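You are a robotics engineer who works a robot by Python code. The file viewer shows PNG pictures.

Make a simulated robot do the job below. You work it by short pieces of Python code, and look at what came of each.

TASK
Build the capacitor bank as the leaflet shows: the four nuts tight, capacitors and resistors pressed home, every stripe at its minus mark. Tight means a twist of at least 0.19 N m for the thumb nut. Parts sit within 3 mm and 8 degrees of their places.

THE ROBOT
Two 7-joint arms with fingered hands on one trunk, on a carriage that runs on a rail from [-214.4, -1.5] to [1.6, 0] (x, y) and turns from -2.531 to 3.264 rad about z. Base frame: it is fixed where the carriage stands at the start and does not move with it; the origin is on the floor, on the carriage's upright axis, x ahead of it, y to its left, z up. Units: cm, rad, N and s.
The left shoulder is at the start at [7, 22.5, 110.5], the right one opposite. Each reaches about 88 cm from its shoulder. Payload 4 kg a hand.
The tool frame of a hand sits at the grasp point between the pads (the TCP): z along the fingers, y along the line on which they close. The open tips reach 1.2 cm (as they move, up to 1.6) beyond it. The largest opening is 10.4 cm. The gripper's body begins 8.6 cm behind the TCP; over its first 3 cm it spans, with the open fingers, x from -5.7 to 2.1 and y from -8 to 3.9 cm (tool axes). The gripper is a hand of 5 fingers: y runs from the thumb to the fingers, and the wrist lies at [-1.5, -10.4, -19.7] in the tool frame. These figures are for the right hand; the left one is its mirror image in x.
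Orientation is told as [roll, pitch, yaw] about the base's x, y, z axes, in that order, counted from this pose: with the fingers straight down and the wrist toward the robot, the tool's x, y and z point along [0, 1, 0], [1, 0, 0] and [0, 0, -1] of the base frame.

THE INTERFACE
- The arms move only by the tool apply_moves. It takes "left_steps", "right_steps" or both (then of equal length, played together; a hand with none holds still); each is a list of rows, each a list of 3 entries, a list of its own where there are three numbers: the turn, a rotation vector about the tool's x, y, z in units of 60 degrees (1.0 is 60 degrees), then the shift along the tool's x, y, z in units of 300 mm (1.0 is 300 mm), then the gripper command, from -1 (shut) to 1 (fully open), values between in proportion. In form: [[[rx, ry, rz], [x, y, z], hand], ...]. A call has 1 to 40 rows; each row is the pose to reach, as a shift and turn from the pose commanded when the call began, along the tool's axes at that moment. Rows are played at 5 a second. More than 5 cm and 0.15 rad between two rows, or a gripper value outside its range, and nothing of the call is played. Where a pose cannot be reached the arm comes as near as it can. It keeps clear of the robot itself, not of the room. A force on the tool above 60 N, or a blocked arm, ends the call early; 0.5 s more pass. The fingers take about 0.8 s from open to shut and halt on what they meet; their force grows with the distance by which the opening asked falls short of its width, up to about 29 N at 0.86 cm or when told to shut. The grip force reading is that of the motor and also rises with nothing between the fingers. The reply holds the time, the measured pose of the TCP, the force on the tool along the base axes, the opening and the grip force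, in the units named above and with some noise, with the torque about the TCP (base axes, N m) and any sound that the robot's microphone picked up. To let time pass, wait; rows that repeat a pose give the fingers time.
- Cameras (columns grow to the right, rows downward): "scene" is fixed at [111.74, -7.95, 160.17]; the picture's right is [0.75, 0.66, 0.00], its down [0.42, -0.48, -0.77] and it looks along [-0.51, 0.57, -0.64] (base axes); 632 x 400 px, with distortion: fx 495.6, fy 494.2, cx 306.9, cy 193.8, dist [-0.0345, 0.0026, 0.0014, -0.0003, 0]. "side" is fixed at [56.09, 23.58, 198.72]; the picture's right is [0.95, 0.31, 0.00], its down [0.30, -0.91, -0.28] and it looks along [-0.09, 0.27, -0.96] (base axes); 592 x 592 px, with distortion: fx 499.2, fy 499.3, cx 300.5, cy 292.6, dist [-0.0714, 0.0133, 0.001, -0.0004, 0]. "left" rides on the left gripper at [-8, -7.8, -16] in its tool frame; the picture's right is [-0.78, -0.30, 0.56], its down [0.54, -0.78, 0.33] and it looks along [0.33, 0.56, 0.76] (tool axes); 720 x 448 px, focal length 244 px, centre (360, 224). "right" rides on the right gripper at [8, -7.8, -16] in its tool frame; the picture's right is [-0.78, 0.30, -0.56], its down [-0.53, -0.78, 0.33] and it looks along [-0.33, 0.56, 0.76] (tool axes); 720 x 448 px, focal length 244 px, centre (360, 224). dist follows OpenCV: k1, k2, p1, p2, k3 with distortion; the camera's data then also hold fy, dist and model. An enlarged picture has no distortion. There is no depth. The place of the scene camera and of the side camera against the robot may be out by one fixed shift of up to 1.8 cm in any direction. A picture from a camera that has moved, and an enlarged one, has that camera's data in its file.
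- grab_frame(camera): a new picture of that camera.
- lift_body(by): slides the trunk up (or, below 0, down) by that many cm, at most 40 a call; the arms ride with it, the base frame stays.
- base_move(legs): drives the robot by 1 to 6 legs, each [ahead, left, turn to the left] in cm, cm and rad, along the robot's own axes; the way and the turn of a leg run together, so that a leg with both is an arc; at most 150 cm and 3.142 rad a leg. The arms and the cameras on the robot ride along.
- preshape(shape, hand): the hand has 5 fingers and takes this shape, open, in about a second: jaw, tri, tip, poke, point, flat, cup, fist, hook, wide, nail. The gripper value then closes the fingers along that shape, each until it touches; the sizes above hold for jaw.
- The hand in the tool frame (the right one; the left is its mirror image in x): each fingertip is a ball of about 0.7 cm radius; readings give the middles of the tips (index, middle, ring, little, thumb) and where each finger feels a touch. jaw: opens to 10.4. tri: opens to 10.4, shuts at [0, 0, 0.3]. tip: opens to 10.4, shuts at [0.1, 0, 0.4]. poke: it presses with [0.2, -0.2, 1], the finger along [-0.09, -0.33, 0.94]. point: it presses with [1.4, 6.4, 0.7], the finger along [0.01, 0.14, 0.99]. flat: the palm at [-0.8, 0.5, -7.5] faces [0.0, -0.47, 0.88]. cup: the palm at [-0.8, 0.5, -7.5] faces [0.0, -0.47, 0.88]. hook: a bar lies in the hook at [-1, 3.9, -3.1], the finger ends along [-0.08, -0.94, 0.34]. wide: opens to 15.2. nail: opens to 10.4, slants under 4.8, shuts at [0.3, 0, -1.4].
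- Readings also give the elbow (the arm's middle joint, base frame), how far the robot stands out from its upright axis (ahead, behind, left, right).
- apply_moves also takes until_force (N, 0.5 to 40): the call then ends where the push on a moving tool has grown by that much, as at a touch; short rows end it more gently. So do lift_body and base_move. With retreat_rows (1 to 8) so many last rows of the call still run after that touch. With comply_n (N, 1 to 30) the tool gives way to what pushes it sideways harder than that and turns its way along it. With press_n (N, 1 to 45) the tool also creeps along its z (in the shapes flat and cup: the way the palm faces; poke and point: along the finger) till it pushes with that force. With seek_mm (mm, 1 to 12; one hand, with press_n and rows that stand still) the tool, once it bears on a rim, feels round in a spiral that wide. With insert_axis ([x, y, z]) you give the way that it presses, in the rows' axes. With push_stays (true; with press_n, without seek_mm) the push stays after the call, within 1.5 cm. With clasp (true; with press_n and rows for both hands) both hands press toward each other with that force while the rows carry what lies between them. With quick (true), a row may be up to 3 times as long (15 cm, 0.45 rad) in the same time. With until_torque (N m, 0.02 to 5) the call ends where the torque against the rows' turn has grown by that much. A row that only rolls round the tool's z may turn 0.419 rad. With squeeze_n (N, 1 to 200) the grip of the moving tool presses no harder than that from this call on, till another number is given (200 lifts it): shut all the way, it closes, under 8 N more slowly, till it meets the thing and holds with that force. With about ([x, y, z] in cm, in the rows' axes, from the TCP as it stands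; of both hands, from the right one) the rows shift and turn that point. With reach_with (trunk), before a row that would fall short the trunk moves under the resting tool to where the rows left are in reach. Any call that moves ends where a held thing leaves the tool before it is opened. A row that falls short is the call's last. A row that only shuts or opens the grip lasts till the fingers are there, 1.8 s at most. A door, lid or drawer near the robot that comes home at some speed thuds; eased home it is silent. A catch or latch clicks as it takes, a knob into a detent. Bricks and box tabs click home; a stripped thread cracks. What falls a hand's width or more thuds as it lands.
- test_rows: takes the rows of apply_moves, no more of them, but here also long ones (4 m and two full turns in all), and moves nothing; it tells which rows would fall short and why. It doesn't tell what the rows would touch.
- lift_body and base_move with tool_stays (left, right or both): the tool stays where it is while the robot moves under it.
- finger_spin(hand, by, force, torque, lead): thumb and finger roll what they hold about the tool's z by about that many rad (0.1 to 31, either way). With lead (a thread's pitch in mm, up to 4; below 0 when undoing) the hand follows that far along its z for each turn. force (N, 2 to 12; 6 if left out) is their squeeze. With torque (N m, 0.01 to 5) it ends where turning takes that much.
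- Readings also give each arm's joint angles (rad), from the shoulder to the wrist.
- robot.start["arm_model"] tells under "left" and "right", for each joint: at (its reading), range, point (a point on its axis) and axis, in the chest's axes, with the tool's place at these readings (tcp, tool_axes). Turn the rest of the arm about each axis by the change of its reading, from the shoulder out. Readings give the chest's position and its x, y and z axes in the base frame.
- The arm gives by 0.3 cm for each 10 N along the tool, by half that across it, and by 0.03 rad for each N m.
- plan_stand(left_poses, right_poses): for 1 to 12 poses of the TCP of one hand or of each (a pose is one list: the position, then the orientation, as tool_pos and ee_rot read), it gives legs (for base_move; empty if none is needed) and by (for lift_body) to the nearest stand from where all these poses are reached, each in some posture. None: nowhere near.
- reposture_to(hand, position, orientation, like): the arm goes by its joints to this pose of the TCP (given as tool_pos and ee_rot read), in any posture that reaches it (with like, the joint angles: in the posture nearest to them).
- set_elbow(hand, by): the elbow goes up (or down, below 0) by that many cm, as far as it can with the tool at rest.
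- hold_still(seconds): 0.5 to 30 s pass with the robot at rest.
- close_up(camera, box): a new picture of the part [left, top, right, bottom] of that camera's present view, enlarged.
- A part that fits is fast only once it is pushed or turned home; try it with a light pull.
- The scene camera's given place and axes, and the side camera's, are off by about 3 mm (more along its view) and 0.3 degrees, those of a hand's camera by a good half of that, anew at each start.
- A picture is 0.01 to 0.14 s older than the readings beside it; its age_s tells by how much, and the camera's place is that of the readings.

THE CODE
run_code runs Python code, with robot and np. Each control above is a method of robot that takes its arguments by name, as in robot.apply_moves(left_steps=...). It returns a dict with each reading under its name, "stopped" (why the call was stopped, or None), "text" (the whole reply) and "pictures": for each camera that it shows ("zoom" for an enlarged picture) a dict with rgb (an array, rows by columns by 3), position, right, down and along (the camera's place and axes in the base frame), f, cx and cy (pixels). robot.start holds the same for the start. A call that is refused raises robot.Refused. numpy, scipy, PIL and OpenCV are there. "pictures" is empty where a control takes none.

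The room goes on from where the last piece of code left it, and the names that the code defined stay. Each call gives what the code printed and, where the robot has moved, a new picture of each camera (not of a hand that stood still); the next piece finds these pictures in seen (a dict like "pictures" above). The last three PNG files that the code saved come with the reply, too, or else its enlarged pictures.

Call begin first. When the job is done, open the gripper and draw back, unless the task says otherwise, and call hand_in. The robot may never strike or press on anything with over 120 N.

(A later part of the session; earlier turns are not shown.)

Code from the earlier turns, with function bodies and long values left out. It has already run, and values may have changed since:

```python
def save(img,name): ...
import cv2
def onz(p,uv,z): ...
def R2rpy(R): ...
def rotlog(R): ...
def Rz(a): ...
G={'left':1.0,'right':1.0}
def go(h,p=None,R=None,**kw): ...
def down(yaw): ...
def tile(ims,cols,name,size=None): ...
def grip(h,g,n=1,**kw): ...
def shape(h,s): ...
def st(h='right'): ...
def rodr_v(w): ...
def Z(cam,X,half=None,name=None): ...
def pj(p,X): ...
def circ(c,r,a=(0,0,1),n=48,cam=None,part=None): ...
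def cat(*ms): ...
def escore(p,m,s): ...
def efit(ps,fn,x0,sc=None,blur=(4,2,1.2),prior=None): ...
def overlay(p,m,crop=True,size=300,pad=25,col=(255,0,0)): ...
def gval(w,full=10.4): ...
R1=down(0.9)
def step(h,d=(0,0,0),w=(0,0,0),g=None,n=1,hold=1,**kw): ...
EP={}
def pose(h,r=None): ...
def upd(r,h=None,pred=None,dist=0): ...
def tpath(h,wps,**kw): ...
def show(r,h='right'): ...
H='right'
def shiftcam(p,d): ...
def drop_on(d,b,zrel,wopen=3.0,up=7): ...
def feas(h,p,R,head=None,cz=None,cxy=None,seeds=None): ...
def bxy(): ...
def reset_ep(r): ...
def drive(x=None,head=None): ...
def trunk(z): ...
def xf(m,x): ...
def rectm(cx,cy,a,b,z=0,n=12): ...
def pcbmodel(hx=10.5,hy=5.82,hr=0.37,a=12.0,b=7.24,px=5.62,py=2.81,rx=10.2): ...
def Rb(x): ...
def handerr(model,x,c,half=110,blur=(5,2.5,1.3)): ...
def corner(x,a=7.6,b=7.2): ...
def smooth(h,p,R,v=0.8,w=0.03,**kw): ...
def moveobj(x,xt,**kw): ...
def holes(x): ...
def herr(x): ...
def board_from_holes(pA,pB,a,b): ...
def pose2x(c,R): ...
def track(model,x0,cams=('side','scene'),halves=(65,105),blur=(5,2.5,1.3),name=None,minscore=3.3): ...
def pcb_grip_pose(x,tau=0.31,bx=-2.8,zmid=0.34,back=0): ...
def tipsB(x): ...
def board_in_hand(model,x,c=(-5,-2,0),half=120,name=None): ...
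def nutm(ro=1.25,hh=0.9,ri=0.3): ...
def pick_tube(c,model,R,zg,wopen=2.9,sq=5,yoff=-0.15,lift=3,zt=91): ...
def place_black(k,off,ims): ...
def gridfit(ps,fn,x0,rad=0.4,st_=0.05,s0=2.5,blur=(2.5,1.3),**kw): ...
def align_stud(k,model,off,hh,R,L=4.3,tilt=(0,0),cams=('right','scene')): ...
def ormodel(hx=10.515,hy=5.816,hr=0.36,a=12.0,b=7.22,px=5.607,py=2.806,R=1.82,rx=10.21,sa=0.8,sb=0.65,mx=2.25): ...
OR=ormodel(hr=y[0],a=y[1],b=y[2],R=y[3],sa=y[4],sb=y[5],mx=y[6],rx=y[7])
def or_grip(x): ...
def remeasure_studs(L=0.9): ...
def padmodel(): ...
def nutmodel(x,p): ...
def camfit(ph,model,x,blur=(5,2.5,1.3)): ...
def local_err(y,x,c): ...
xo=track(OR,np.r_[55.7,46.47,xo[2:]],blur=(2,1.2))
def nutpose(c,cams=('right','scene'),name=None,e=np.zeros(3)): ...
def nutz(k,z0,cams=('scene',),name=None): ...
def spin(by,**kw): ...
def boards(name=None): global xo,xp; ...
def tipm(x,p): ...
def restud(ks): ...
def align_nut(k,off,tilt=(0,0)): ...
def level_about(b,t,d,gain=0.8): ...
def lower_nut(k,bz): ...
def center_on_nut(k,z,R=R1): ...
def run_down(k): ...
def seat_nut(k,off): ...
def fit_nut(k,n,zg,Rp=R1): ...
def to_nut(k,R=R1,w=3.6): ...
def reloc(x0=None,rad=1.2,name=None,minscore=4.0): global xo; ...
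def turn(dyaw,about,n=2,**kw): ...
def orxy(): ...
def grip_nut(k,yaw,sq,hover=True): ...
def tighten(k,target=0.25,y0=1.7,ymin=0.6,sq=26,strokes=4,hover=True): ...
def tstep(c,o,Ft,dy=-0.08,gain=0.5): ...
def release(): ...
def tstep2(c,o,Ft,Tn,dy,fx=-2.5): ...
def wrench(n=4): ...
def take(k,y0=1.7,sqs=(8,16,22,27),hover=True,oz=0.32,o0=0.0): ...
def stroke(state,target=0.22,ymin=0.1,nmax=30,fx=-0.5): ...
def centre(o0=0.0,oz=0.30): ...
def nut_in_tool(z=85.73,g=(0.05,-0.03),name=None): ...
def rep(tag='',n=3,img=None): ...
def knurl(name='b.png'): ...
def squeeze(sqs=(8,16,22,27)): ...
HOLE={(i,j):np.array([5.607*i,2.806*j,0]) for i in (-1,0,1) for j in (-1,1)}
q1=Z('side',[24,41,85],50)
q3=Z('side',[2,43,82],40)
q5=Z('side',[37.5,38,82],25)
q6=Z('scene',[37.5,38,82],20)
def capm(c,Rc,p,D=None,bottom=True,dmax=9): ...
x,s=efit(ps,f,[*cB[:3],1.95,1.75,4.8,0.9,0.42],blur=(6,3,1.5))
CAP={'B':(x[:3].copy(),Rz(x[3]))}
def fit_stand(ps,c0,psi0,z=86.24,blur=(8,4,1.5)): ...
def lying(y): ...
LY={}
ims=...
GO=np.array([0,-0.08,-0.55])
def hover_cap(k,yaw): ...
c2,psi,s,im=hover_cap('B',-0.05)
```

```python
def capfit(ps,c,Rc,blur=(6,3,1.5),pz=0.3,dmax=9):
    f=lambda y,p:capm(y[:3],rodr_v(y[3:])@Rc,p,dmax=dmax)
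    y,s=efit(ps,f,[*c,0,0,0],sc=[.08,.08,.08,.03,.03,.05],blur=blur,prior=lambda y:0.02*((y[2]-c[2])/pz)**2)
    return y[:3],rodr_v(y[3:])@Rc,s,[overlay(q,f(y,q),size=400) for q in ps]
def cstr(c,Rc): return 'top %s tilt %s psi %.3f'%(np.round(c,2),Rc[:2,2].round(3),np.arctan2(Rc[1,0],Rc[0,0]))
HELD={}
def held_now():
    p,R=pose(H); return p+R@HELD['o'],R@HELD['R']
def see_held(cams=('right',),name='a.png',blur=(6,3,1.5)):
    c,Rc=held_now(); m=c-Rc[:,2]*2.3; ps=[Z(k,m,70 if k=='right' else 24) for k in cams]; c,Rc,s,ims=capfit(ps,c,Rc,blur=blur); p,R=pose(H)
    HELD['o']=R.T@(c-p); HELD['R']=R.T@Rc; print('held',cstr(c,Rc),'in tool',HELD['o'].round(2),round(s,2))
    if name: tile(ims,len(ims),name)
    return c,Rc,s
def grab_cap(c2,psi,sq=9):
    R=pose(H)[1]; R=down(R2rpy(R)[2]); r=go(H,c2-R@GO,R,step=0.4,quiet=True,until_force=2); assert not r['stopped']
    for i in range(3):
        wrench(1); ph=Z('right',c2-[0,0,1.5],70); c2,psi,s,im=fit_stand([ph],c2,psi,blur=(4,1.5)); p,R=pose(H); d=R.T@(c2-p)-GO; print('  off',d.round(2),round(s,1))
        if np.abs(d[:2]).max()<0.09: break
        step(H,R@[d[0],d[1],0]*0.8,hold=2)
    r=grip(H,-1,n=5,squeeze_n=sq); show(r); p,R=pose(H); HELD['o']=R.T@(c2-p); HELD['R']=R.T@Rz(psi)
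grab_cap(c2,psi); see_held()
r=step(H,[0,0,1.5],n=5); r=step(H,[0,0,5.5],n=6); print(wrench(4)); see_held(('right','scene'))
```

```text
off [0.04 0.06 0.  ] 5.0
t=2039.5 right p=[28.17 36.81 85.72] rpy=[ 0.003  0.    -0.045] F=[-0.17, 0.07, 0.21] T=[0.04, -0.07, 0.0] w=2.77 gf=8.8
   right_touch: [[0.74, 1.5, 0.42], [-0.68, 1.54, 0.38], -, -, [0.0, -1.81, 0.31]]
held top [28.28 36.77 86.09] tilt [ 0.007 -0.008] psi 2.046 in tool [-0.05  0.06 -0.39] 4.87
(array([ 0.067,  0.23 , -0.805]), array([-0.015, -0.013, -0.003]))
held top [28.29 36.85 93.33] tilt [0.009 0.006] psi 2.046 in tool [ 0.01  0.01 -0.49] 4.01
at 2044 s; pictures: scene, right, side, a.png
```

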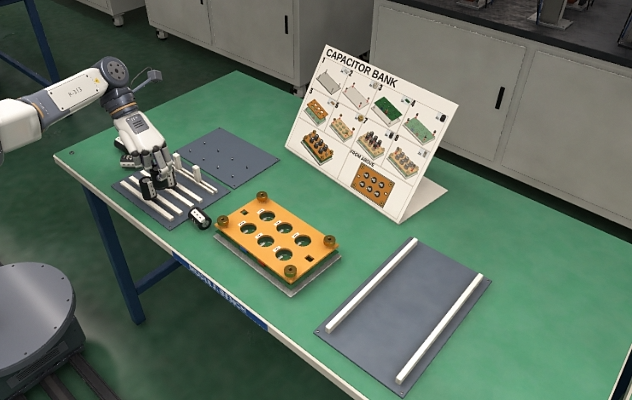

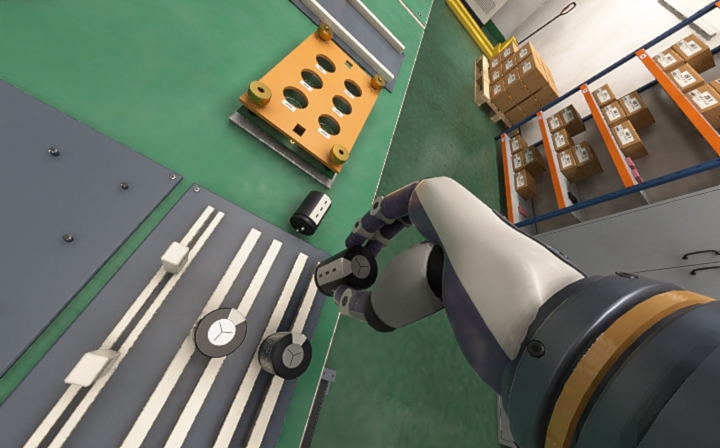

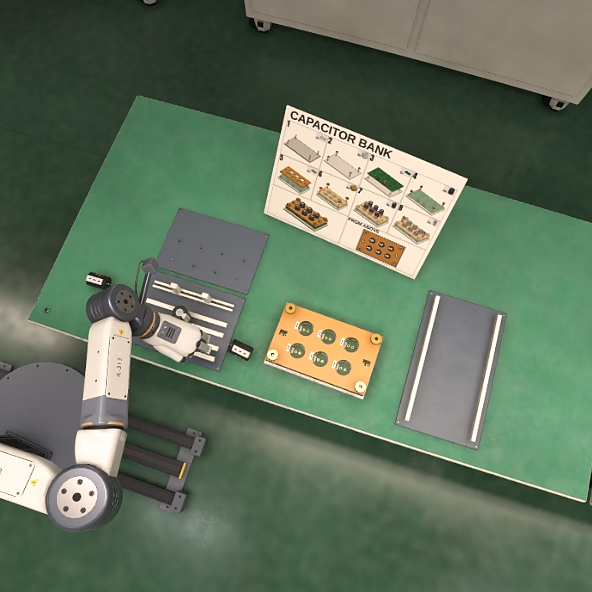

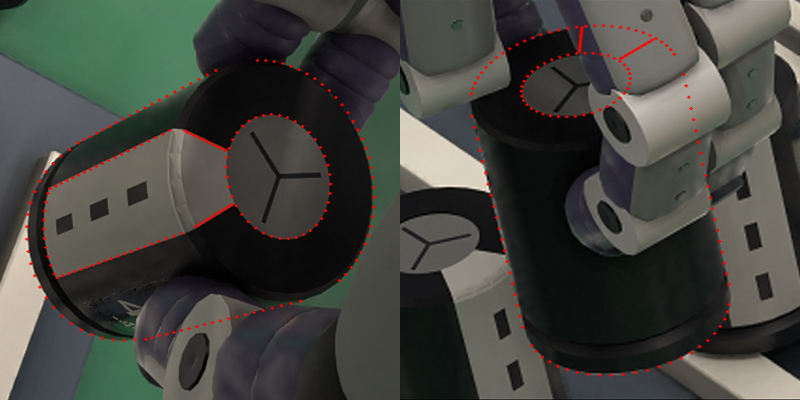

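```python
def cap_to(ct,Rt):
    "hand pose that puts the held part at (ct,Rt)"
    R=Rt@HELD['R'].T; return ct-R@HELD['o'],R
def seat(h): return xo[:3]+Rb(xo)@(HOLE[h]+[0.03,0,0]),Rz(xo[5]+np.pi)
hc,Rt=seat((1,1))
tpath(H,[([28.3,37,94],pose(H)[1]),cap_to(np.array([33,48,94.5]),Rt)],quiet=True,step=1.5,astep=0.07); reloc(); drive(-13,1.5)
hc,Rt=seat((1,1))
r=tpath(H,[cap_to(np.r_[hc[:2],94.5],Rt),cap_to(np.r_[hc[:2],84.1+4.98+1.3],Rt)],quiet=True,step=1.5); st()
def meas(h,name='a.png',dmax=9,blur=(5,2.5,1.3),show_=True):
    hc,Rt=seat(h); wrench(1)
    pw=Z('right',hc+[0,0,1],120); y,s1,m=camfit(pw,OR,xo); e=local_err(y,xo,hc)
    c,Rc=held_now(); mid=c-Rc[:,2]*2.5; ph=shiftcam(Z('right',mid,65),e); q=Z('scene',mid,22)
    c,Rc,s,ims=capfit([ph,q],c+e,Rc,blur=blur,dmax=dmax); p,R=pose(H)
    HELD['o']=R.T@(c-e-p); HELD['R']=R.T@Rc; b=c-Rc[:,2]*4.98
    dpsi=(np.arctan2(Rc[1,0],Rc[0,0])-xo[5])%(2*np.pi)-np.pi
    print('hand err',e.round(2),round(s1,1),'| bottom off',(b-hc).round(3),'tilt',Rc[:2,2].round(3),'dpsi %.3f'%dpsi,'in tool',HELD['o'].round(2),round(s,2))
    if name:
        ring=lambda p_:cat(capm(c,Rc,p_,dmax=dmax),circ(hc,1.825,n=48))
        tile([overlay(ph,ring(ph),size=450),overlay(q,ring(q),size=450),overlay(pw,m,size=450)],3,name)
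    return b,Rc,e
b,Rc,e=meas((1,1))
```

```text
holder [55.762 45.896 -0.038] 5.38
base [-12.76   -0.1     1.503] None
   q [0.564, 1.29, -0.476, 1.087, 1.203, -0.906, 0.192] elbow [42.57, 10.09, 110.59] chest [-13.06, -0.19, 118.42]
hand err [-0.1   0.05  0.03] 1.7 | bottom off [-0.022  0.093  1.324] tilt [0.002 0.005] dpsi 0.015 in tool [ 0.01  0.06 -0.44] 4.06
at 2053 s; pictures: scene, right, left, side, a.png
```

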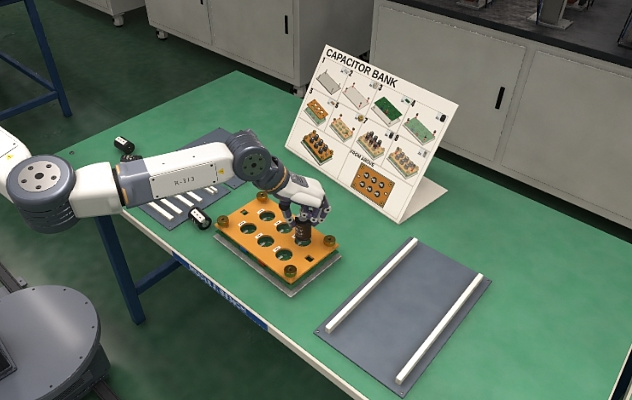

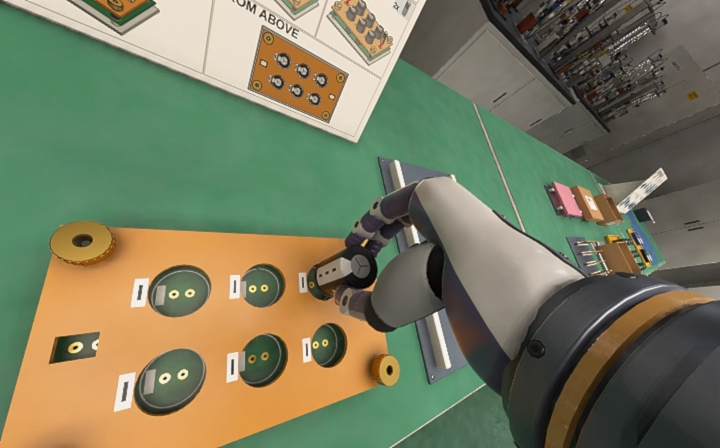

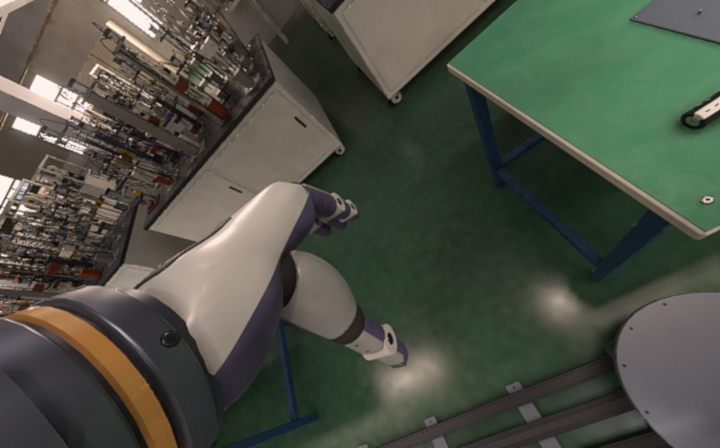

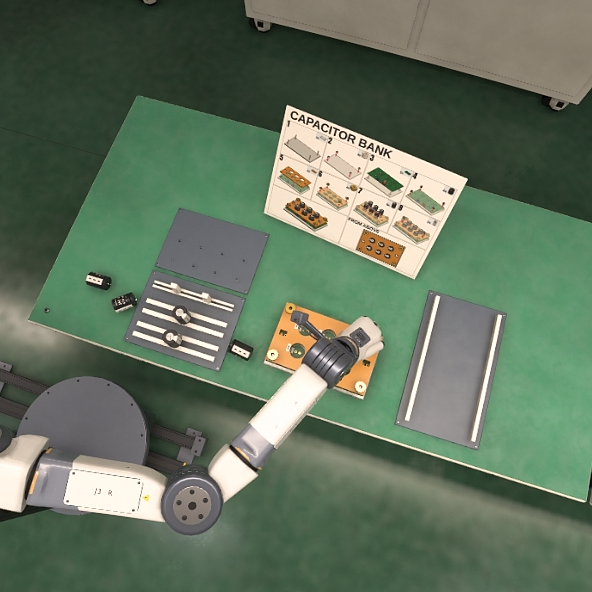

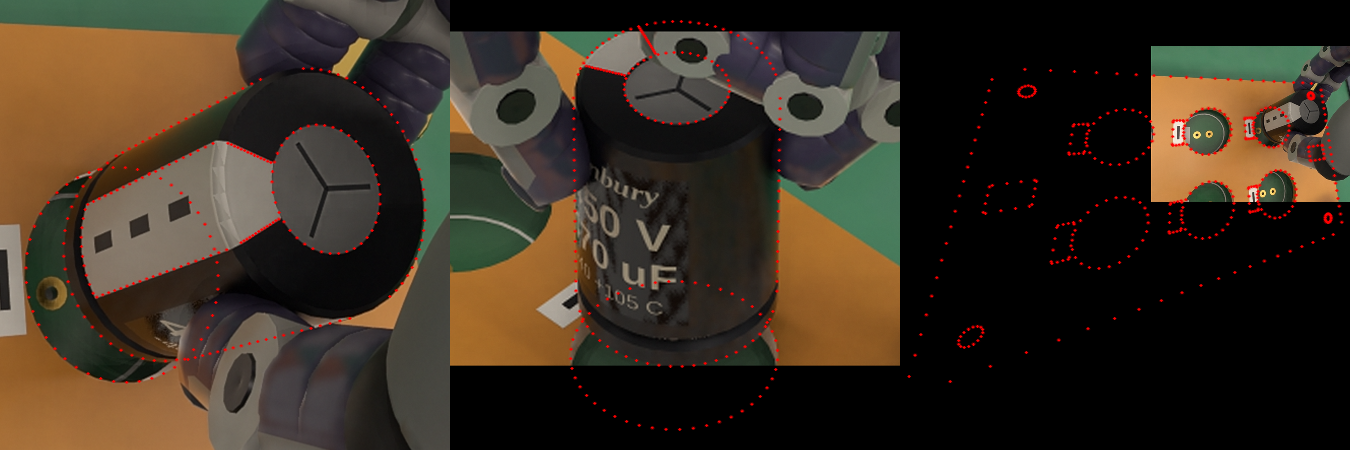

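```python
def meas(h,name='a.png',dmax=9,blur=(5,2.5,1.3)):
    hc,Rt=seat(h); wrench(1)
    pw=Z('right',0.6*hc+0.4*xo[:3]+[-1.5,0,0],150); y,s1,m=camfit(pw,OR,xo); e=local_err(y,xo,hc)
    c,Rc=held_now(); mid=c-Rc[:,2]*2.7; ph=shiftcam(Z('right',mid,68),e); q=Z('scene',mid,29)
    c,Rc,s,ims=capfit([ph,q],c+e,Rc,blur=blur,dmax=dmax); p,R=pose(H)
    HELD['o']=R.T@(c-e-p); HELD['R']=R.T@Rc; b=c-Rc[:,2]*4.98
    dpsi=(np.arctan2(Rc[1,0],Rc[0,0])-xo[5])%(2*np.pi)-np.pi
    print('hand err',e.round(2),round(s1,1),'| bottom off',(b-hc).round(3),'tilt',Rc[:2,2].round(3),'dpsi %.3f'%dpsi,'in tool',HELD['o'].round(2),round(s,2))
    if name:
        ring=lambda p_:cat(capm(c,Rc,p_,dmax=dmax),circ(hc,1.825,n=48))
        tile([overlay(ph,ring(ph),size=450),overlay(q,ring(q),size=450),overlay(pw,m,size=450)],3,name)
    return b,Rc,e
def correct(h,b,Rc,e,dz,n=4,gain=1.0,**kw):
    "bring the part's bottom centre to the hole axis, dz above the holder top, upright and stripe at the mark"
    hc,Rt=seat(h); p,R=pose(H); w=rotlog(Rt@Rc.T); bt=np.r_[b[:2]+gain*(hc[:2]-b[:2]),hc[2]+dz]
    d=bt+rodr_v(w)@(p+e-b)-(p+e); return step(H,d,w=w,n=n,hold=2,**kw)
h=(1,1); correct(h,b,Rc,e,0.35); b,Rc,e=meas(h)
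```

```text
hand err [-0.09 -0.06 -0.06] 2.9 | bottom off [-0.025  0.085  0.365] tilt [ 0.003 -0.005] dpsi -0.000 in tool [ 0.    0.07 -0.42] 4.19
at 2055 s; pictures: scene, right, side, a.png
```

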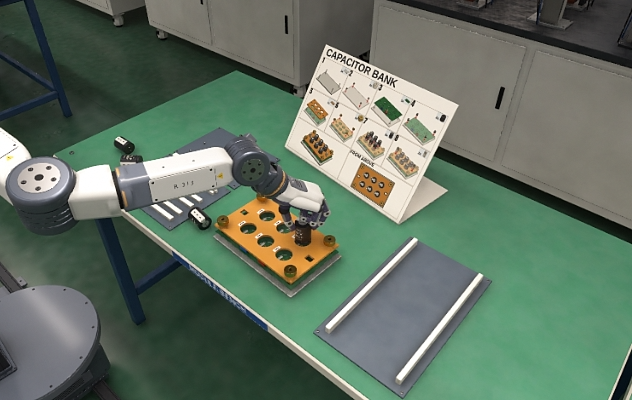

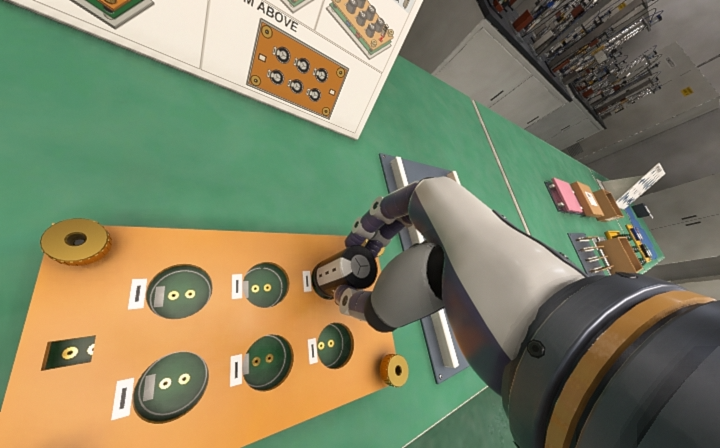

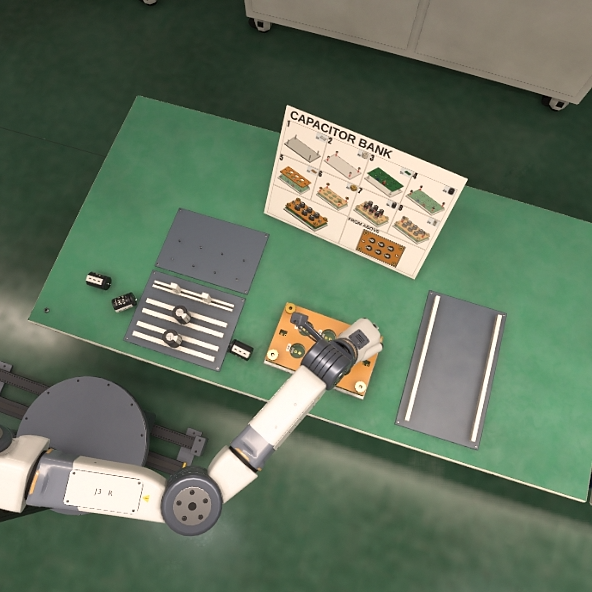

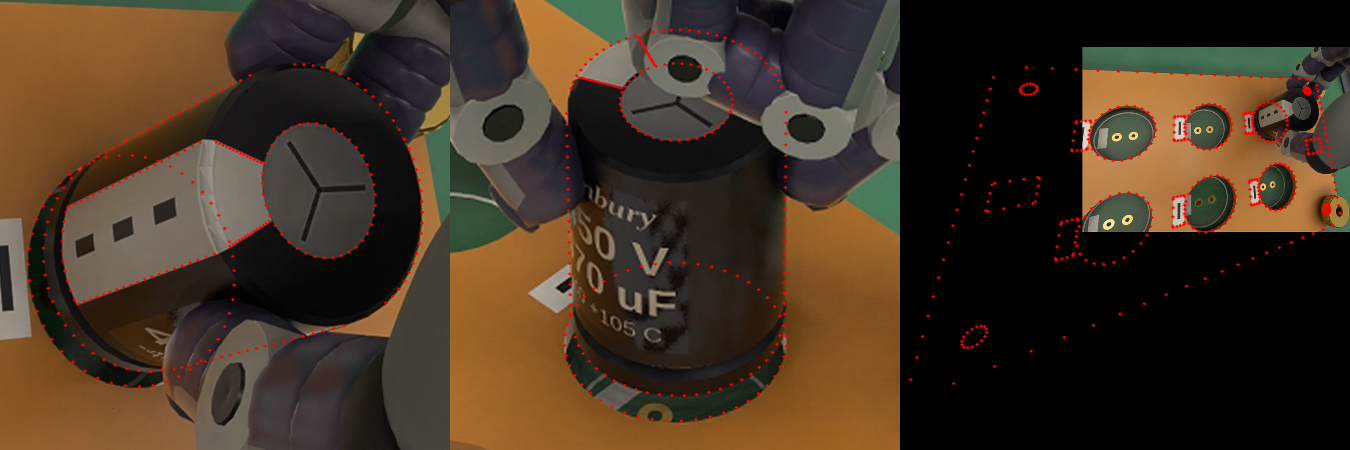

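```python
correct(h,b,Rc,e,0.2,n=2); b,Rc,e=meas(h,name=None)
if np.linalg.norm(b[:2]-seat(h)[0][:2])>0.06: correct(h,b,Rc,e,0.15,n=2,gain=0.8); b,Rc,e=meas(h,name=None)
def sink(total,stp=0.2,fmax=2.5):
    out=[]
    for i in range(int(round(total/stp))):
        r=step(H,[0,0,-stp],n=2,hold=2); F=np.array(r.get('right_mean force',r['right_contact_force'])); out.append(F)
        snd=[l for l in r['text'].split('\n') if 'sound' in l or 'click' in l]
        print('   z %.2f F'%pose(H)[0][2],F.round(1),snd if snd else '')
        if F[2]>fmax or np.linalg.norm(F[:2])>4 or r['stopped']: break
    return F
sink(2.4); b,Rc,e=meas(h,dmax=3.0)
```

```text
hand err [-0.11 -0.04  0.06] 2.9 | bottom off [ 0.004 -0.077  0.242] tilt [-0.004 -0.001] dpsi 0.004 in tool [ 0.01  0.07 -0.42] 4.27
hand err [ 0.04 -0.09 -0.1 ] 2.9 | bottom off [ 0.031 -0.026  0.078] tilt [0.007 0.006] dpsi -0.010 in tool [ 0.01  0.08 -0.39] 4.28
   z 88.60 F [-0.3 -0.3 -0.8] 
   z 88.34 F [ 0.1  0.3 -0.9] 
   z 88.11 F [-0.1 -0.5 -0.4] 
   z 88.09 F [-0.2 -0.2 -0.2] 
   z 87.75 F [ 0.1 -0.4 -0.2] 
   z 87.73 F [ 0.1  0.3 -0.5] 
   z 87.31 F [-0.7 -0.3 -0.3] 
   z 87.30 F [-0.3 -0.3  0.7] 
   z 87.29 F [-0.4  0.1  2.3] 
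   z 87.03 F [-0.2 -0.5  3.8] 
hand err [-0.11 -0.    0.09] 2.5 | bottom off [-0.147 -0.014 -1.504] tilt [0.011 0.003] dpsi 0.002 in tool [ 0.02  0.07 -0.46] 4.24
at 2068 s; pictures: scene, right, side, a.png
```

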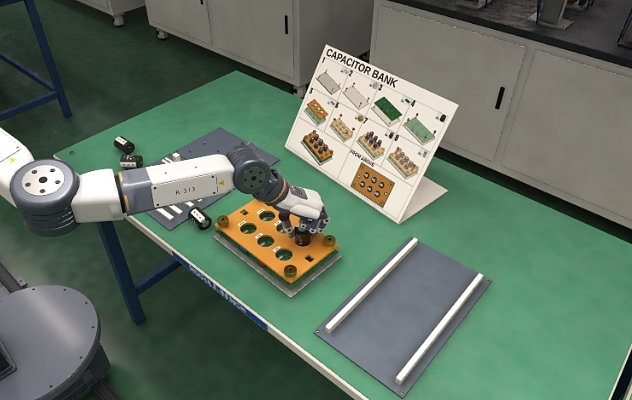

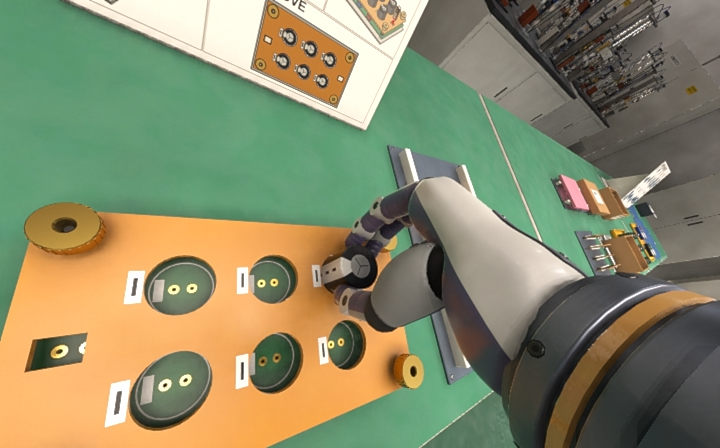

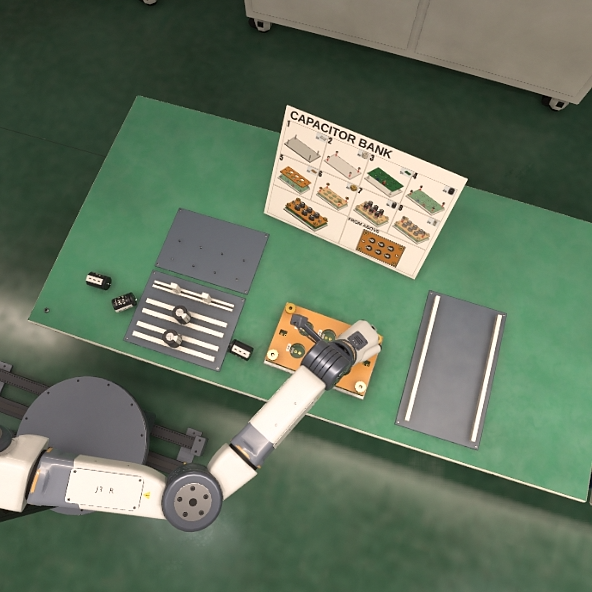

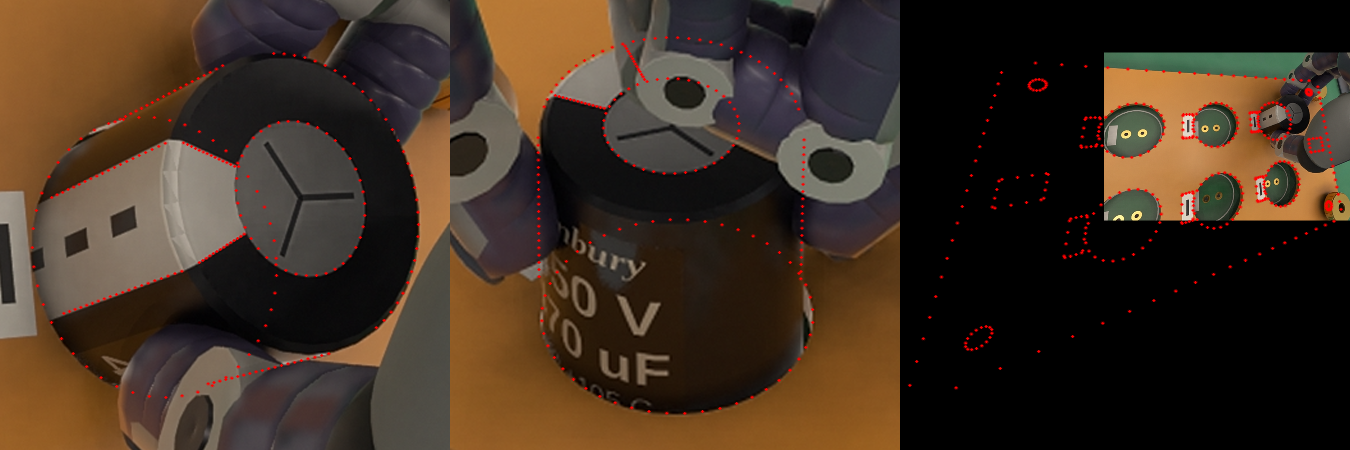

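```python
def seat(h): return xo[:3]+Rb(xo)@(HOLE[h]+[0.05,0,0]),Rz(xo[5]+np.pi)
step(H,[0,0,0.55],n=3,hold=2); b,Rc,e=meas(h,dmax=3.2,name=None)
correct(h,b,Rc,e,b[2]-84.1,n=2); b,Rc,e=meas(h,dmax=3.2,name=None)
sink(1.2,stp=0.15); b,Rc,e=meas(h,dmax=2.8)
```

```text
hand err [-0.04  0.03  0.19] 2.5 | bottom off [-0.184 -0.048 -1.374] tilt [0.026 0.021] dpsi 0.003 in tool [ 0.04  0.06 -0.44] 4.17
hand err [-0.09  0.16  0.08] 2.5 | bottom off [-0.079 -0.078 -1.298] tilt [ 0.009 -0.014] dpsi 0.002 in tool [-0.01  0.03 -0.45] 4.16
   z 87.20 F [-1.  -0.2  0.8] 
   z 87.19 F [-0.5 -0.4  2. ] 
   z 87.18 F [-1.1 -0.4  3.2] 
hand err [-0.03 -0.08 -0.04] 2.5 | bottom off [-0.052 -0.084 -1.488] tilt [ 0.    -0.009] dpsi -0.006 in tool [ 0.    0.03 -0.46] 4.15
at 2074 s; pictures: scene, side, a.png
```

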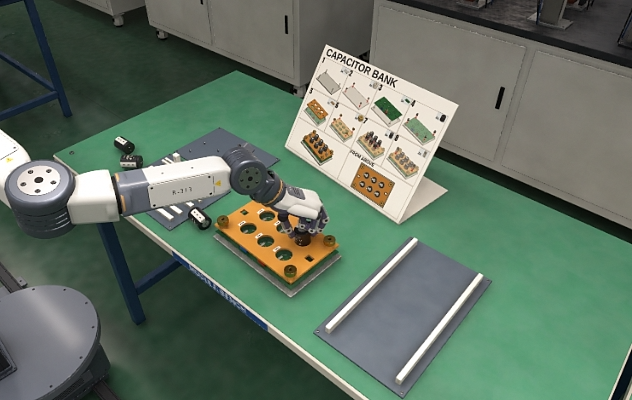

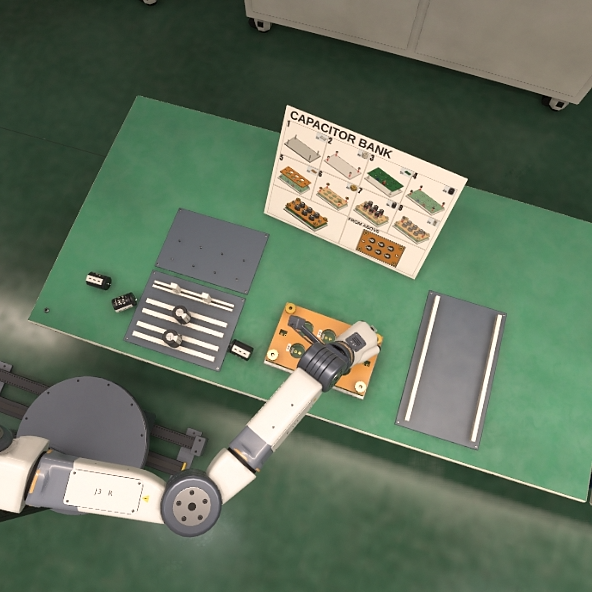

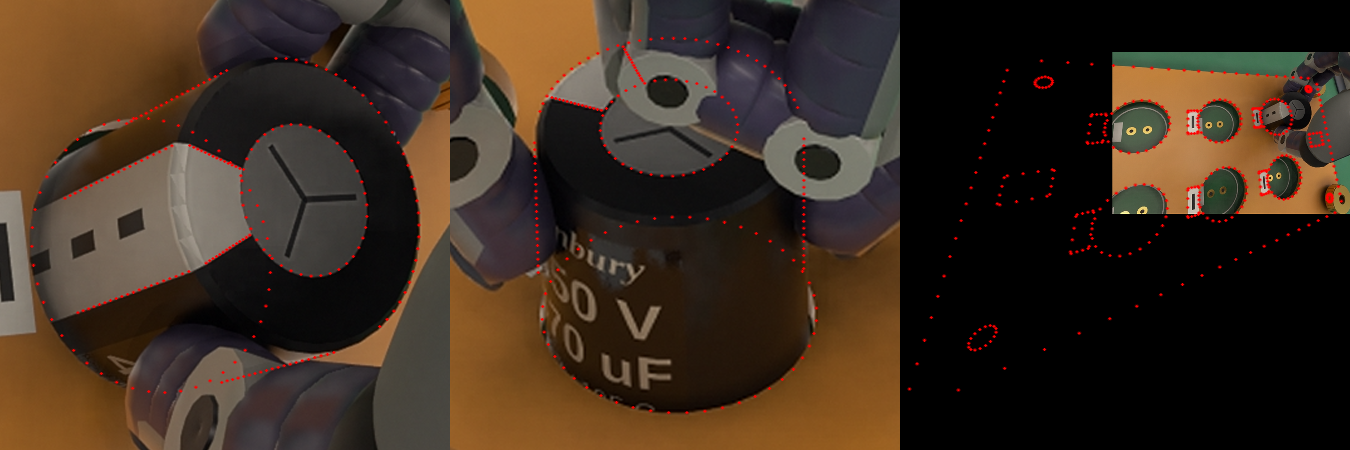

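```python
cE,RE=CAP['E']; bE=cE-RE[:,2]*4.98
for sg in (1,-1):
    print([pj(q3,(bE+sg*0.5*RE[:,0]-RE[:,2]*L)[None]).round(0).tolist() for L in (0,0.5,0.6,0.7)])
save(cv2.resize(q3['rgb'][300:380,440:520],None,fx=6,fy=6,interpolation=cv2.INTER_CUBIC),'b.png')
r=grip(H,-1,n=3,squeeze_n=20); show(r)
def press(F,n=8,**kw):
    r=robot.apply_moves(right_steps=[[[0,0,0],[0,0,0],float(G[H])]]*n,press_n=F,**kw); EP.pop(H,None); upd(r); show(r); return r
r=press(8); print(r['text'][:600]); b,Rc,e=meas(h,dmax=2.8)
```

```text
[[[471.0, 356.0]], [[485.0, 351.0]], [[488.0, 350.0]], [[491.0, 349.0]]]
[[[464.0, 331.0]], [[478.0, 326.0]], [[481.0, 325.0]], [[484.0, 324.0]]]
t=2074.9 right p=[61.52 48.31 87.08] rpy=[-0.003 -0.044  0.988] F=[-0.61, -0.59, 3.19] T=[-0.06, -0.01, -0.02] w=2.54 gf=20.0
   right_touch: [[0.9, 1.48, 0.4], [-0.69, 1.53, 0.28], -, -, [0.06, -1.84, 0.34]]
t=2076.7 right p=[61.56 48.37 86.98] rpy=[-0.003 -0.046  0.99 ] F=[-0.93, -1.33, 6.29] T=[-0.05, 0.04, -0.05] w=2.53 gf=19.8
   right_touch: [[0.9, 1.47, 0.41], [-0.67, 1.51, 0.36], -, -, [-0.07, -1.82, 0.28]]
time: 2076.7
left_tool_pos: [-51.11, 35.94, 120.42]
left_ee_rot: [-0.001, 0.0, 1.512]
left_contact_force: [-1.0, -0.8, 0.0]
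left_mean force: [0.01, 0.12, 0.03]
left_torque: [0.01, -0.01, -0.01]
left_gripper_width: 10.37
left_finger_force: 0.0
left_shape: jaw
left_fingertips: [[-0.57, 5.8, 0.26], [1.13, 5.9, 0.43], [2.69, 6.01, -0.06], [4.35, 5.77, -1.88], [0.0, -5.85, 0.12]]
left_joint angles: [1.176, 1.873, -0.424, 2.215, 1.847, -1.52, 0.503]
left_elbow: [-68.34, 2.73, 123.63]
right_tool_pos: [61.56, 48.37, 86.98]
right_ee_rot: [-0.003, -0.046, 0.99]
right_contact_force: [-1.0, -1.9, 7.0]
rig
hand err [-0.08 -0.01  0.04] 2.5 | bottom off [-0.075 -0.073 -1.542] tilt [ 0.006 -0.007] dpsi 0.007 in tool [ 0.03  0.03 -0.51] 4.06
at 2077 s; pictures: scene, side, b.png, a.png
```

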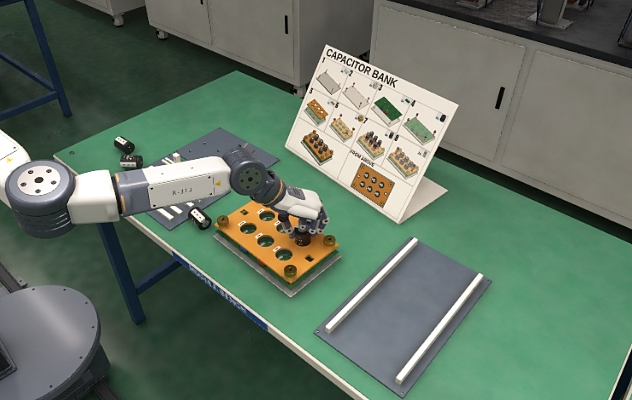

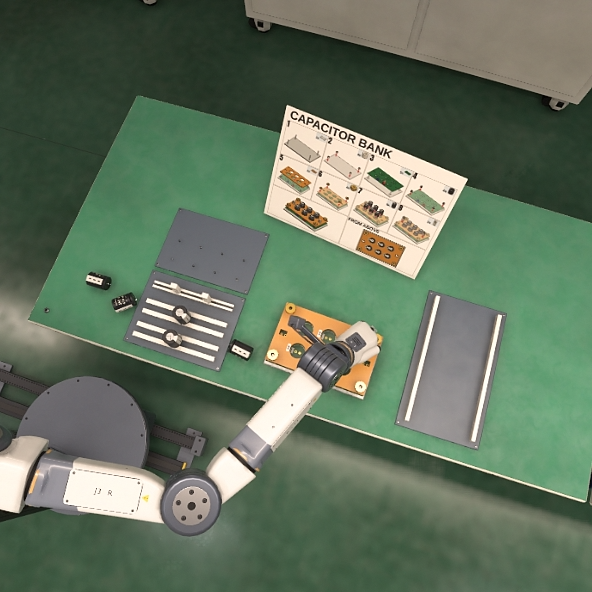

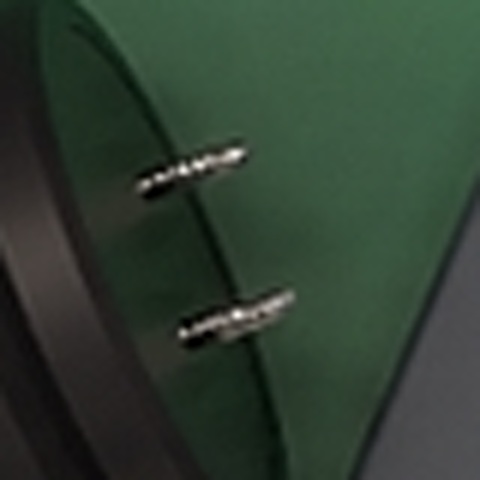

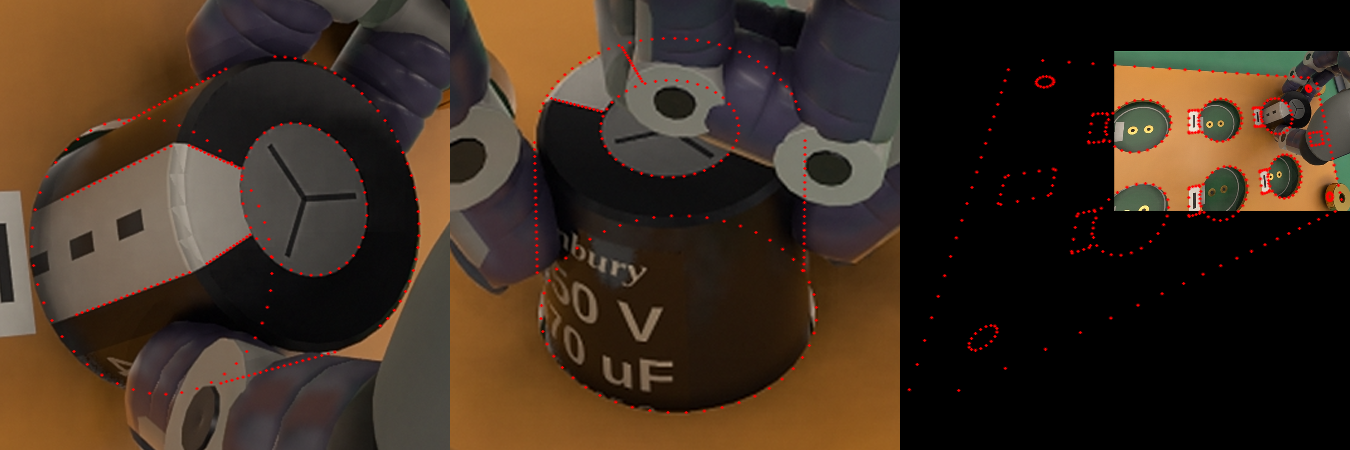

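```python
r=press(14,n=10); print([l for l in r['text'].split('\n') if not l.startswith('left_') and not l.startswith('right_')]); b,Rc,e=meas(h,dmax=2.6)
```

```text
t=2079.5 right p=[61.52 48.31 86.62] rpy=[-0.003 -0.046  0.992] F=[-1.18, -1.76, 10.92] T=[-0.06, 0.04, 0.02] w=2.5 gf=19.7
   heard: snap | right_touch: [[0.7, 1.5, 0.41], [-0.72, 1.56, 0.4], -, -, [-0.04, -1.79, 0.34]]
['time: 2079.5', "right joints allow a turn about the tool's z of: [1.745, -0.873]", 'trunk travel left (down, up): [-67.9, 26.1]', 'robot x, y, heading: [-12.82, -0.07, 1.507]', 'stands out: [58.3, 29.3, 223.7, 77.4]', 'chest position: [-13.12, -0.18, 118.43]', 'chest axes: [[0.0679, 0.9977, 0.0013], [-0.9977, 0.0679, -0.0015], [-0.0016, -0.0012, 1.0]]', 'heard: snap']
hand err [-0.07  0.08 -0.1 ] 2.4 | bottom off [-0.109 -0.062 -2.037] tilt [ 0.014 -0.005] dpsi 0.001 in tool [-0.01  0.05 -0.52] 3.97
at 2080 s; pictures: scene, right, side, a.png
```

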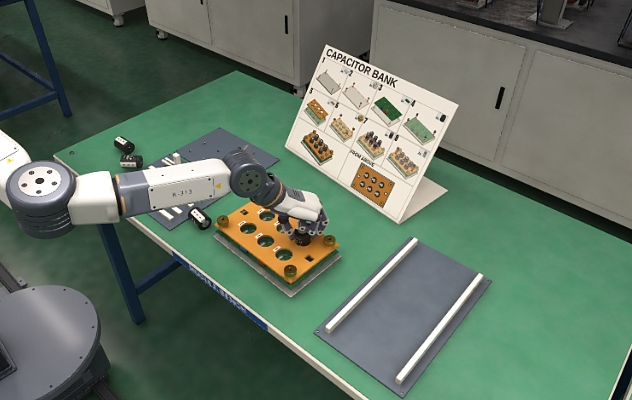

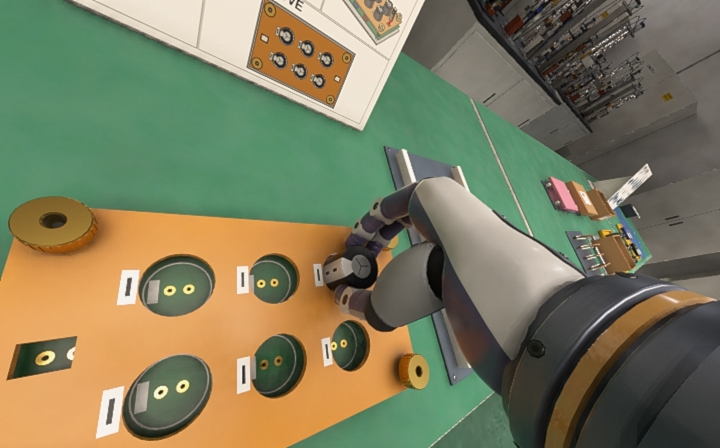

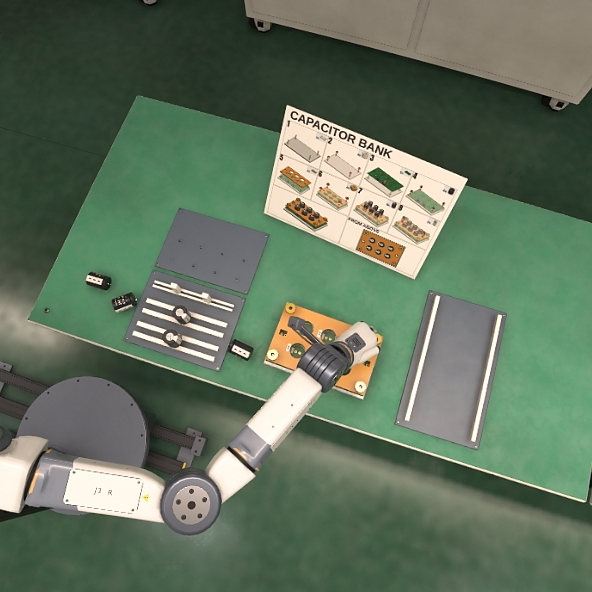

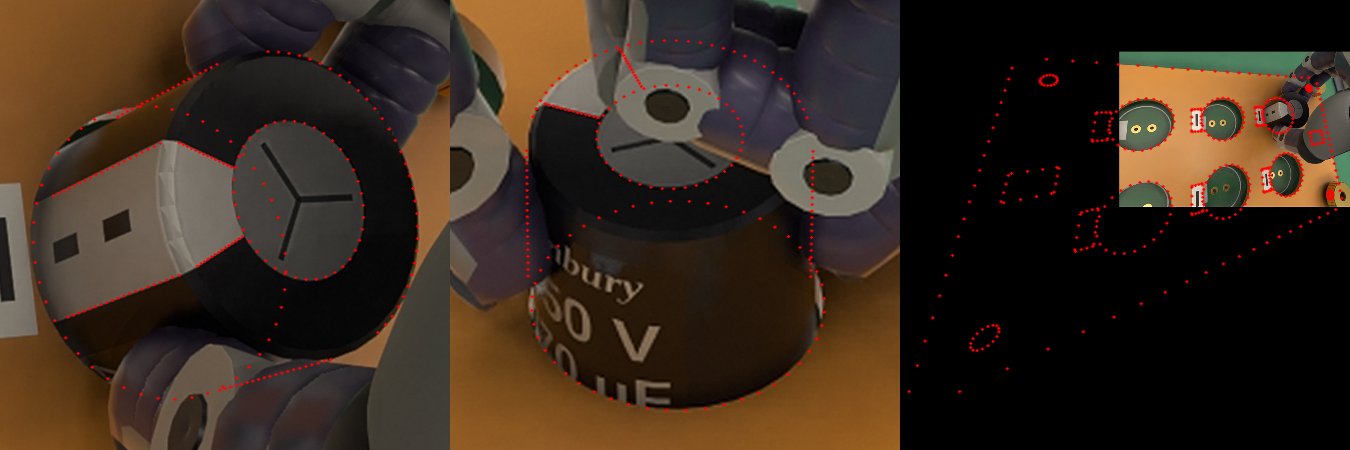

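```python
_upd=upd; HEARD=[]
def upd(r,*a,**k):
    for l in r.get('text','').split('\n'):
        if l.startswith('heard'): HEARD.append((r.get('time'),l)); print('   >>',r.get('time'),l)
    return _upd(r,*a,**k)
def pull(fm=-2.5):
    for i in range(14):
        r=step(H,[0,0,0.1],n=1,hold=2); F=np.array(r.get('right_mean force',r['right_contact_force']))
        if F[2]<fm: break
    print('pull',i,F.round(1)); return F
pull(); b,Rc,e=meas(h,dmax=2.6,name=None); step(H,[0,0,-0.15],hold=2)
grip(H,gval(4.3),n=5); step(H,[0,0,7],n=7)
def seated(h,name=None):
    hc,Rt=seat(h); c=np.r_[hc[:2],87.05]; ps=[Z('side',c,18),Z('scene',c-[0,0,1],24)]
    c,Rc,s,ims=capfit(ps,c,Rt,dmax=2.8,blur=(5,2.5,1.3)); print(h,'top off',(c-hc).round(2),'z %.2f'%c[2],'tilt',Rc[:2,2].round(3),'dpsi %.3f'%((np.arctan2(Rc[1,0],Rc[0,0])-xo[5])%(2*np.pi)-np.pi),round(s,1))
    if name: tile(ims,2,name)
    return ims
tpath(H,[([52,56,97],R1)],quiet=True); drive(-29,1.5); seated(h,'a.png'); reloc()
```

```text
pull 9 [-1.  -0.1 -3.8]
hand err [-0.01  0.03  0.01] 2.4 | bottom off [-0.099 -0.066 -2.033] tilt [ 0.024 -0.009] dpsi -0.001 in tool [-0.02  0.06 -0.41] 4.06
base [-29.03   -0.31    1.499] None
(1, 1) top off [ 0.04 -0.09  2.94] z 87.04 tilt [ 0.005 -0.   ] dpsi -0.004 6.0
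holder [55.766 45.898 -0.038] 5.19
at 2096 s; pictures: scene, right, left, side, a.png
```

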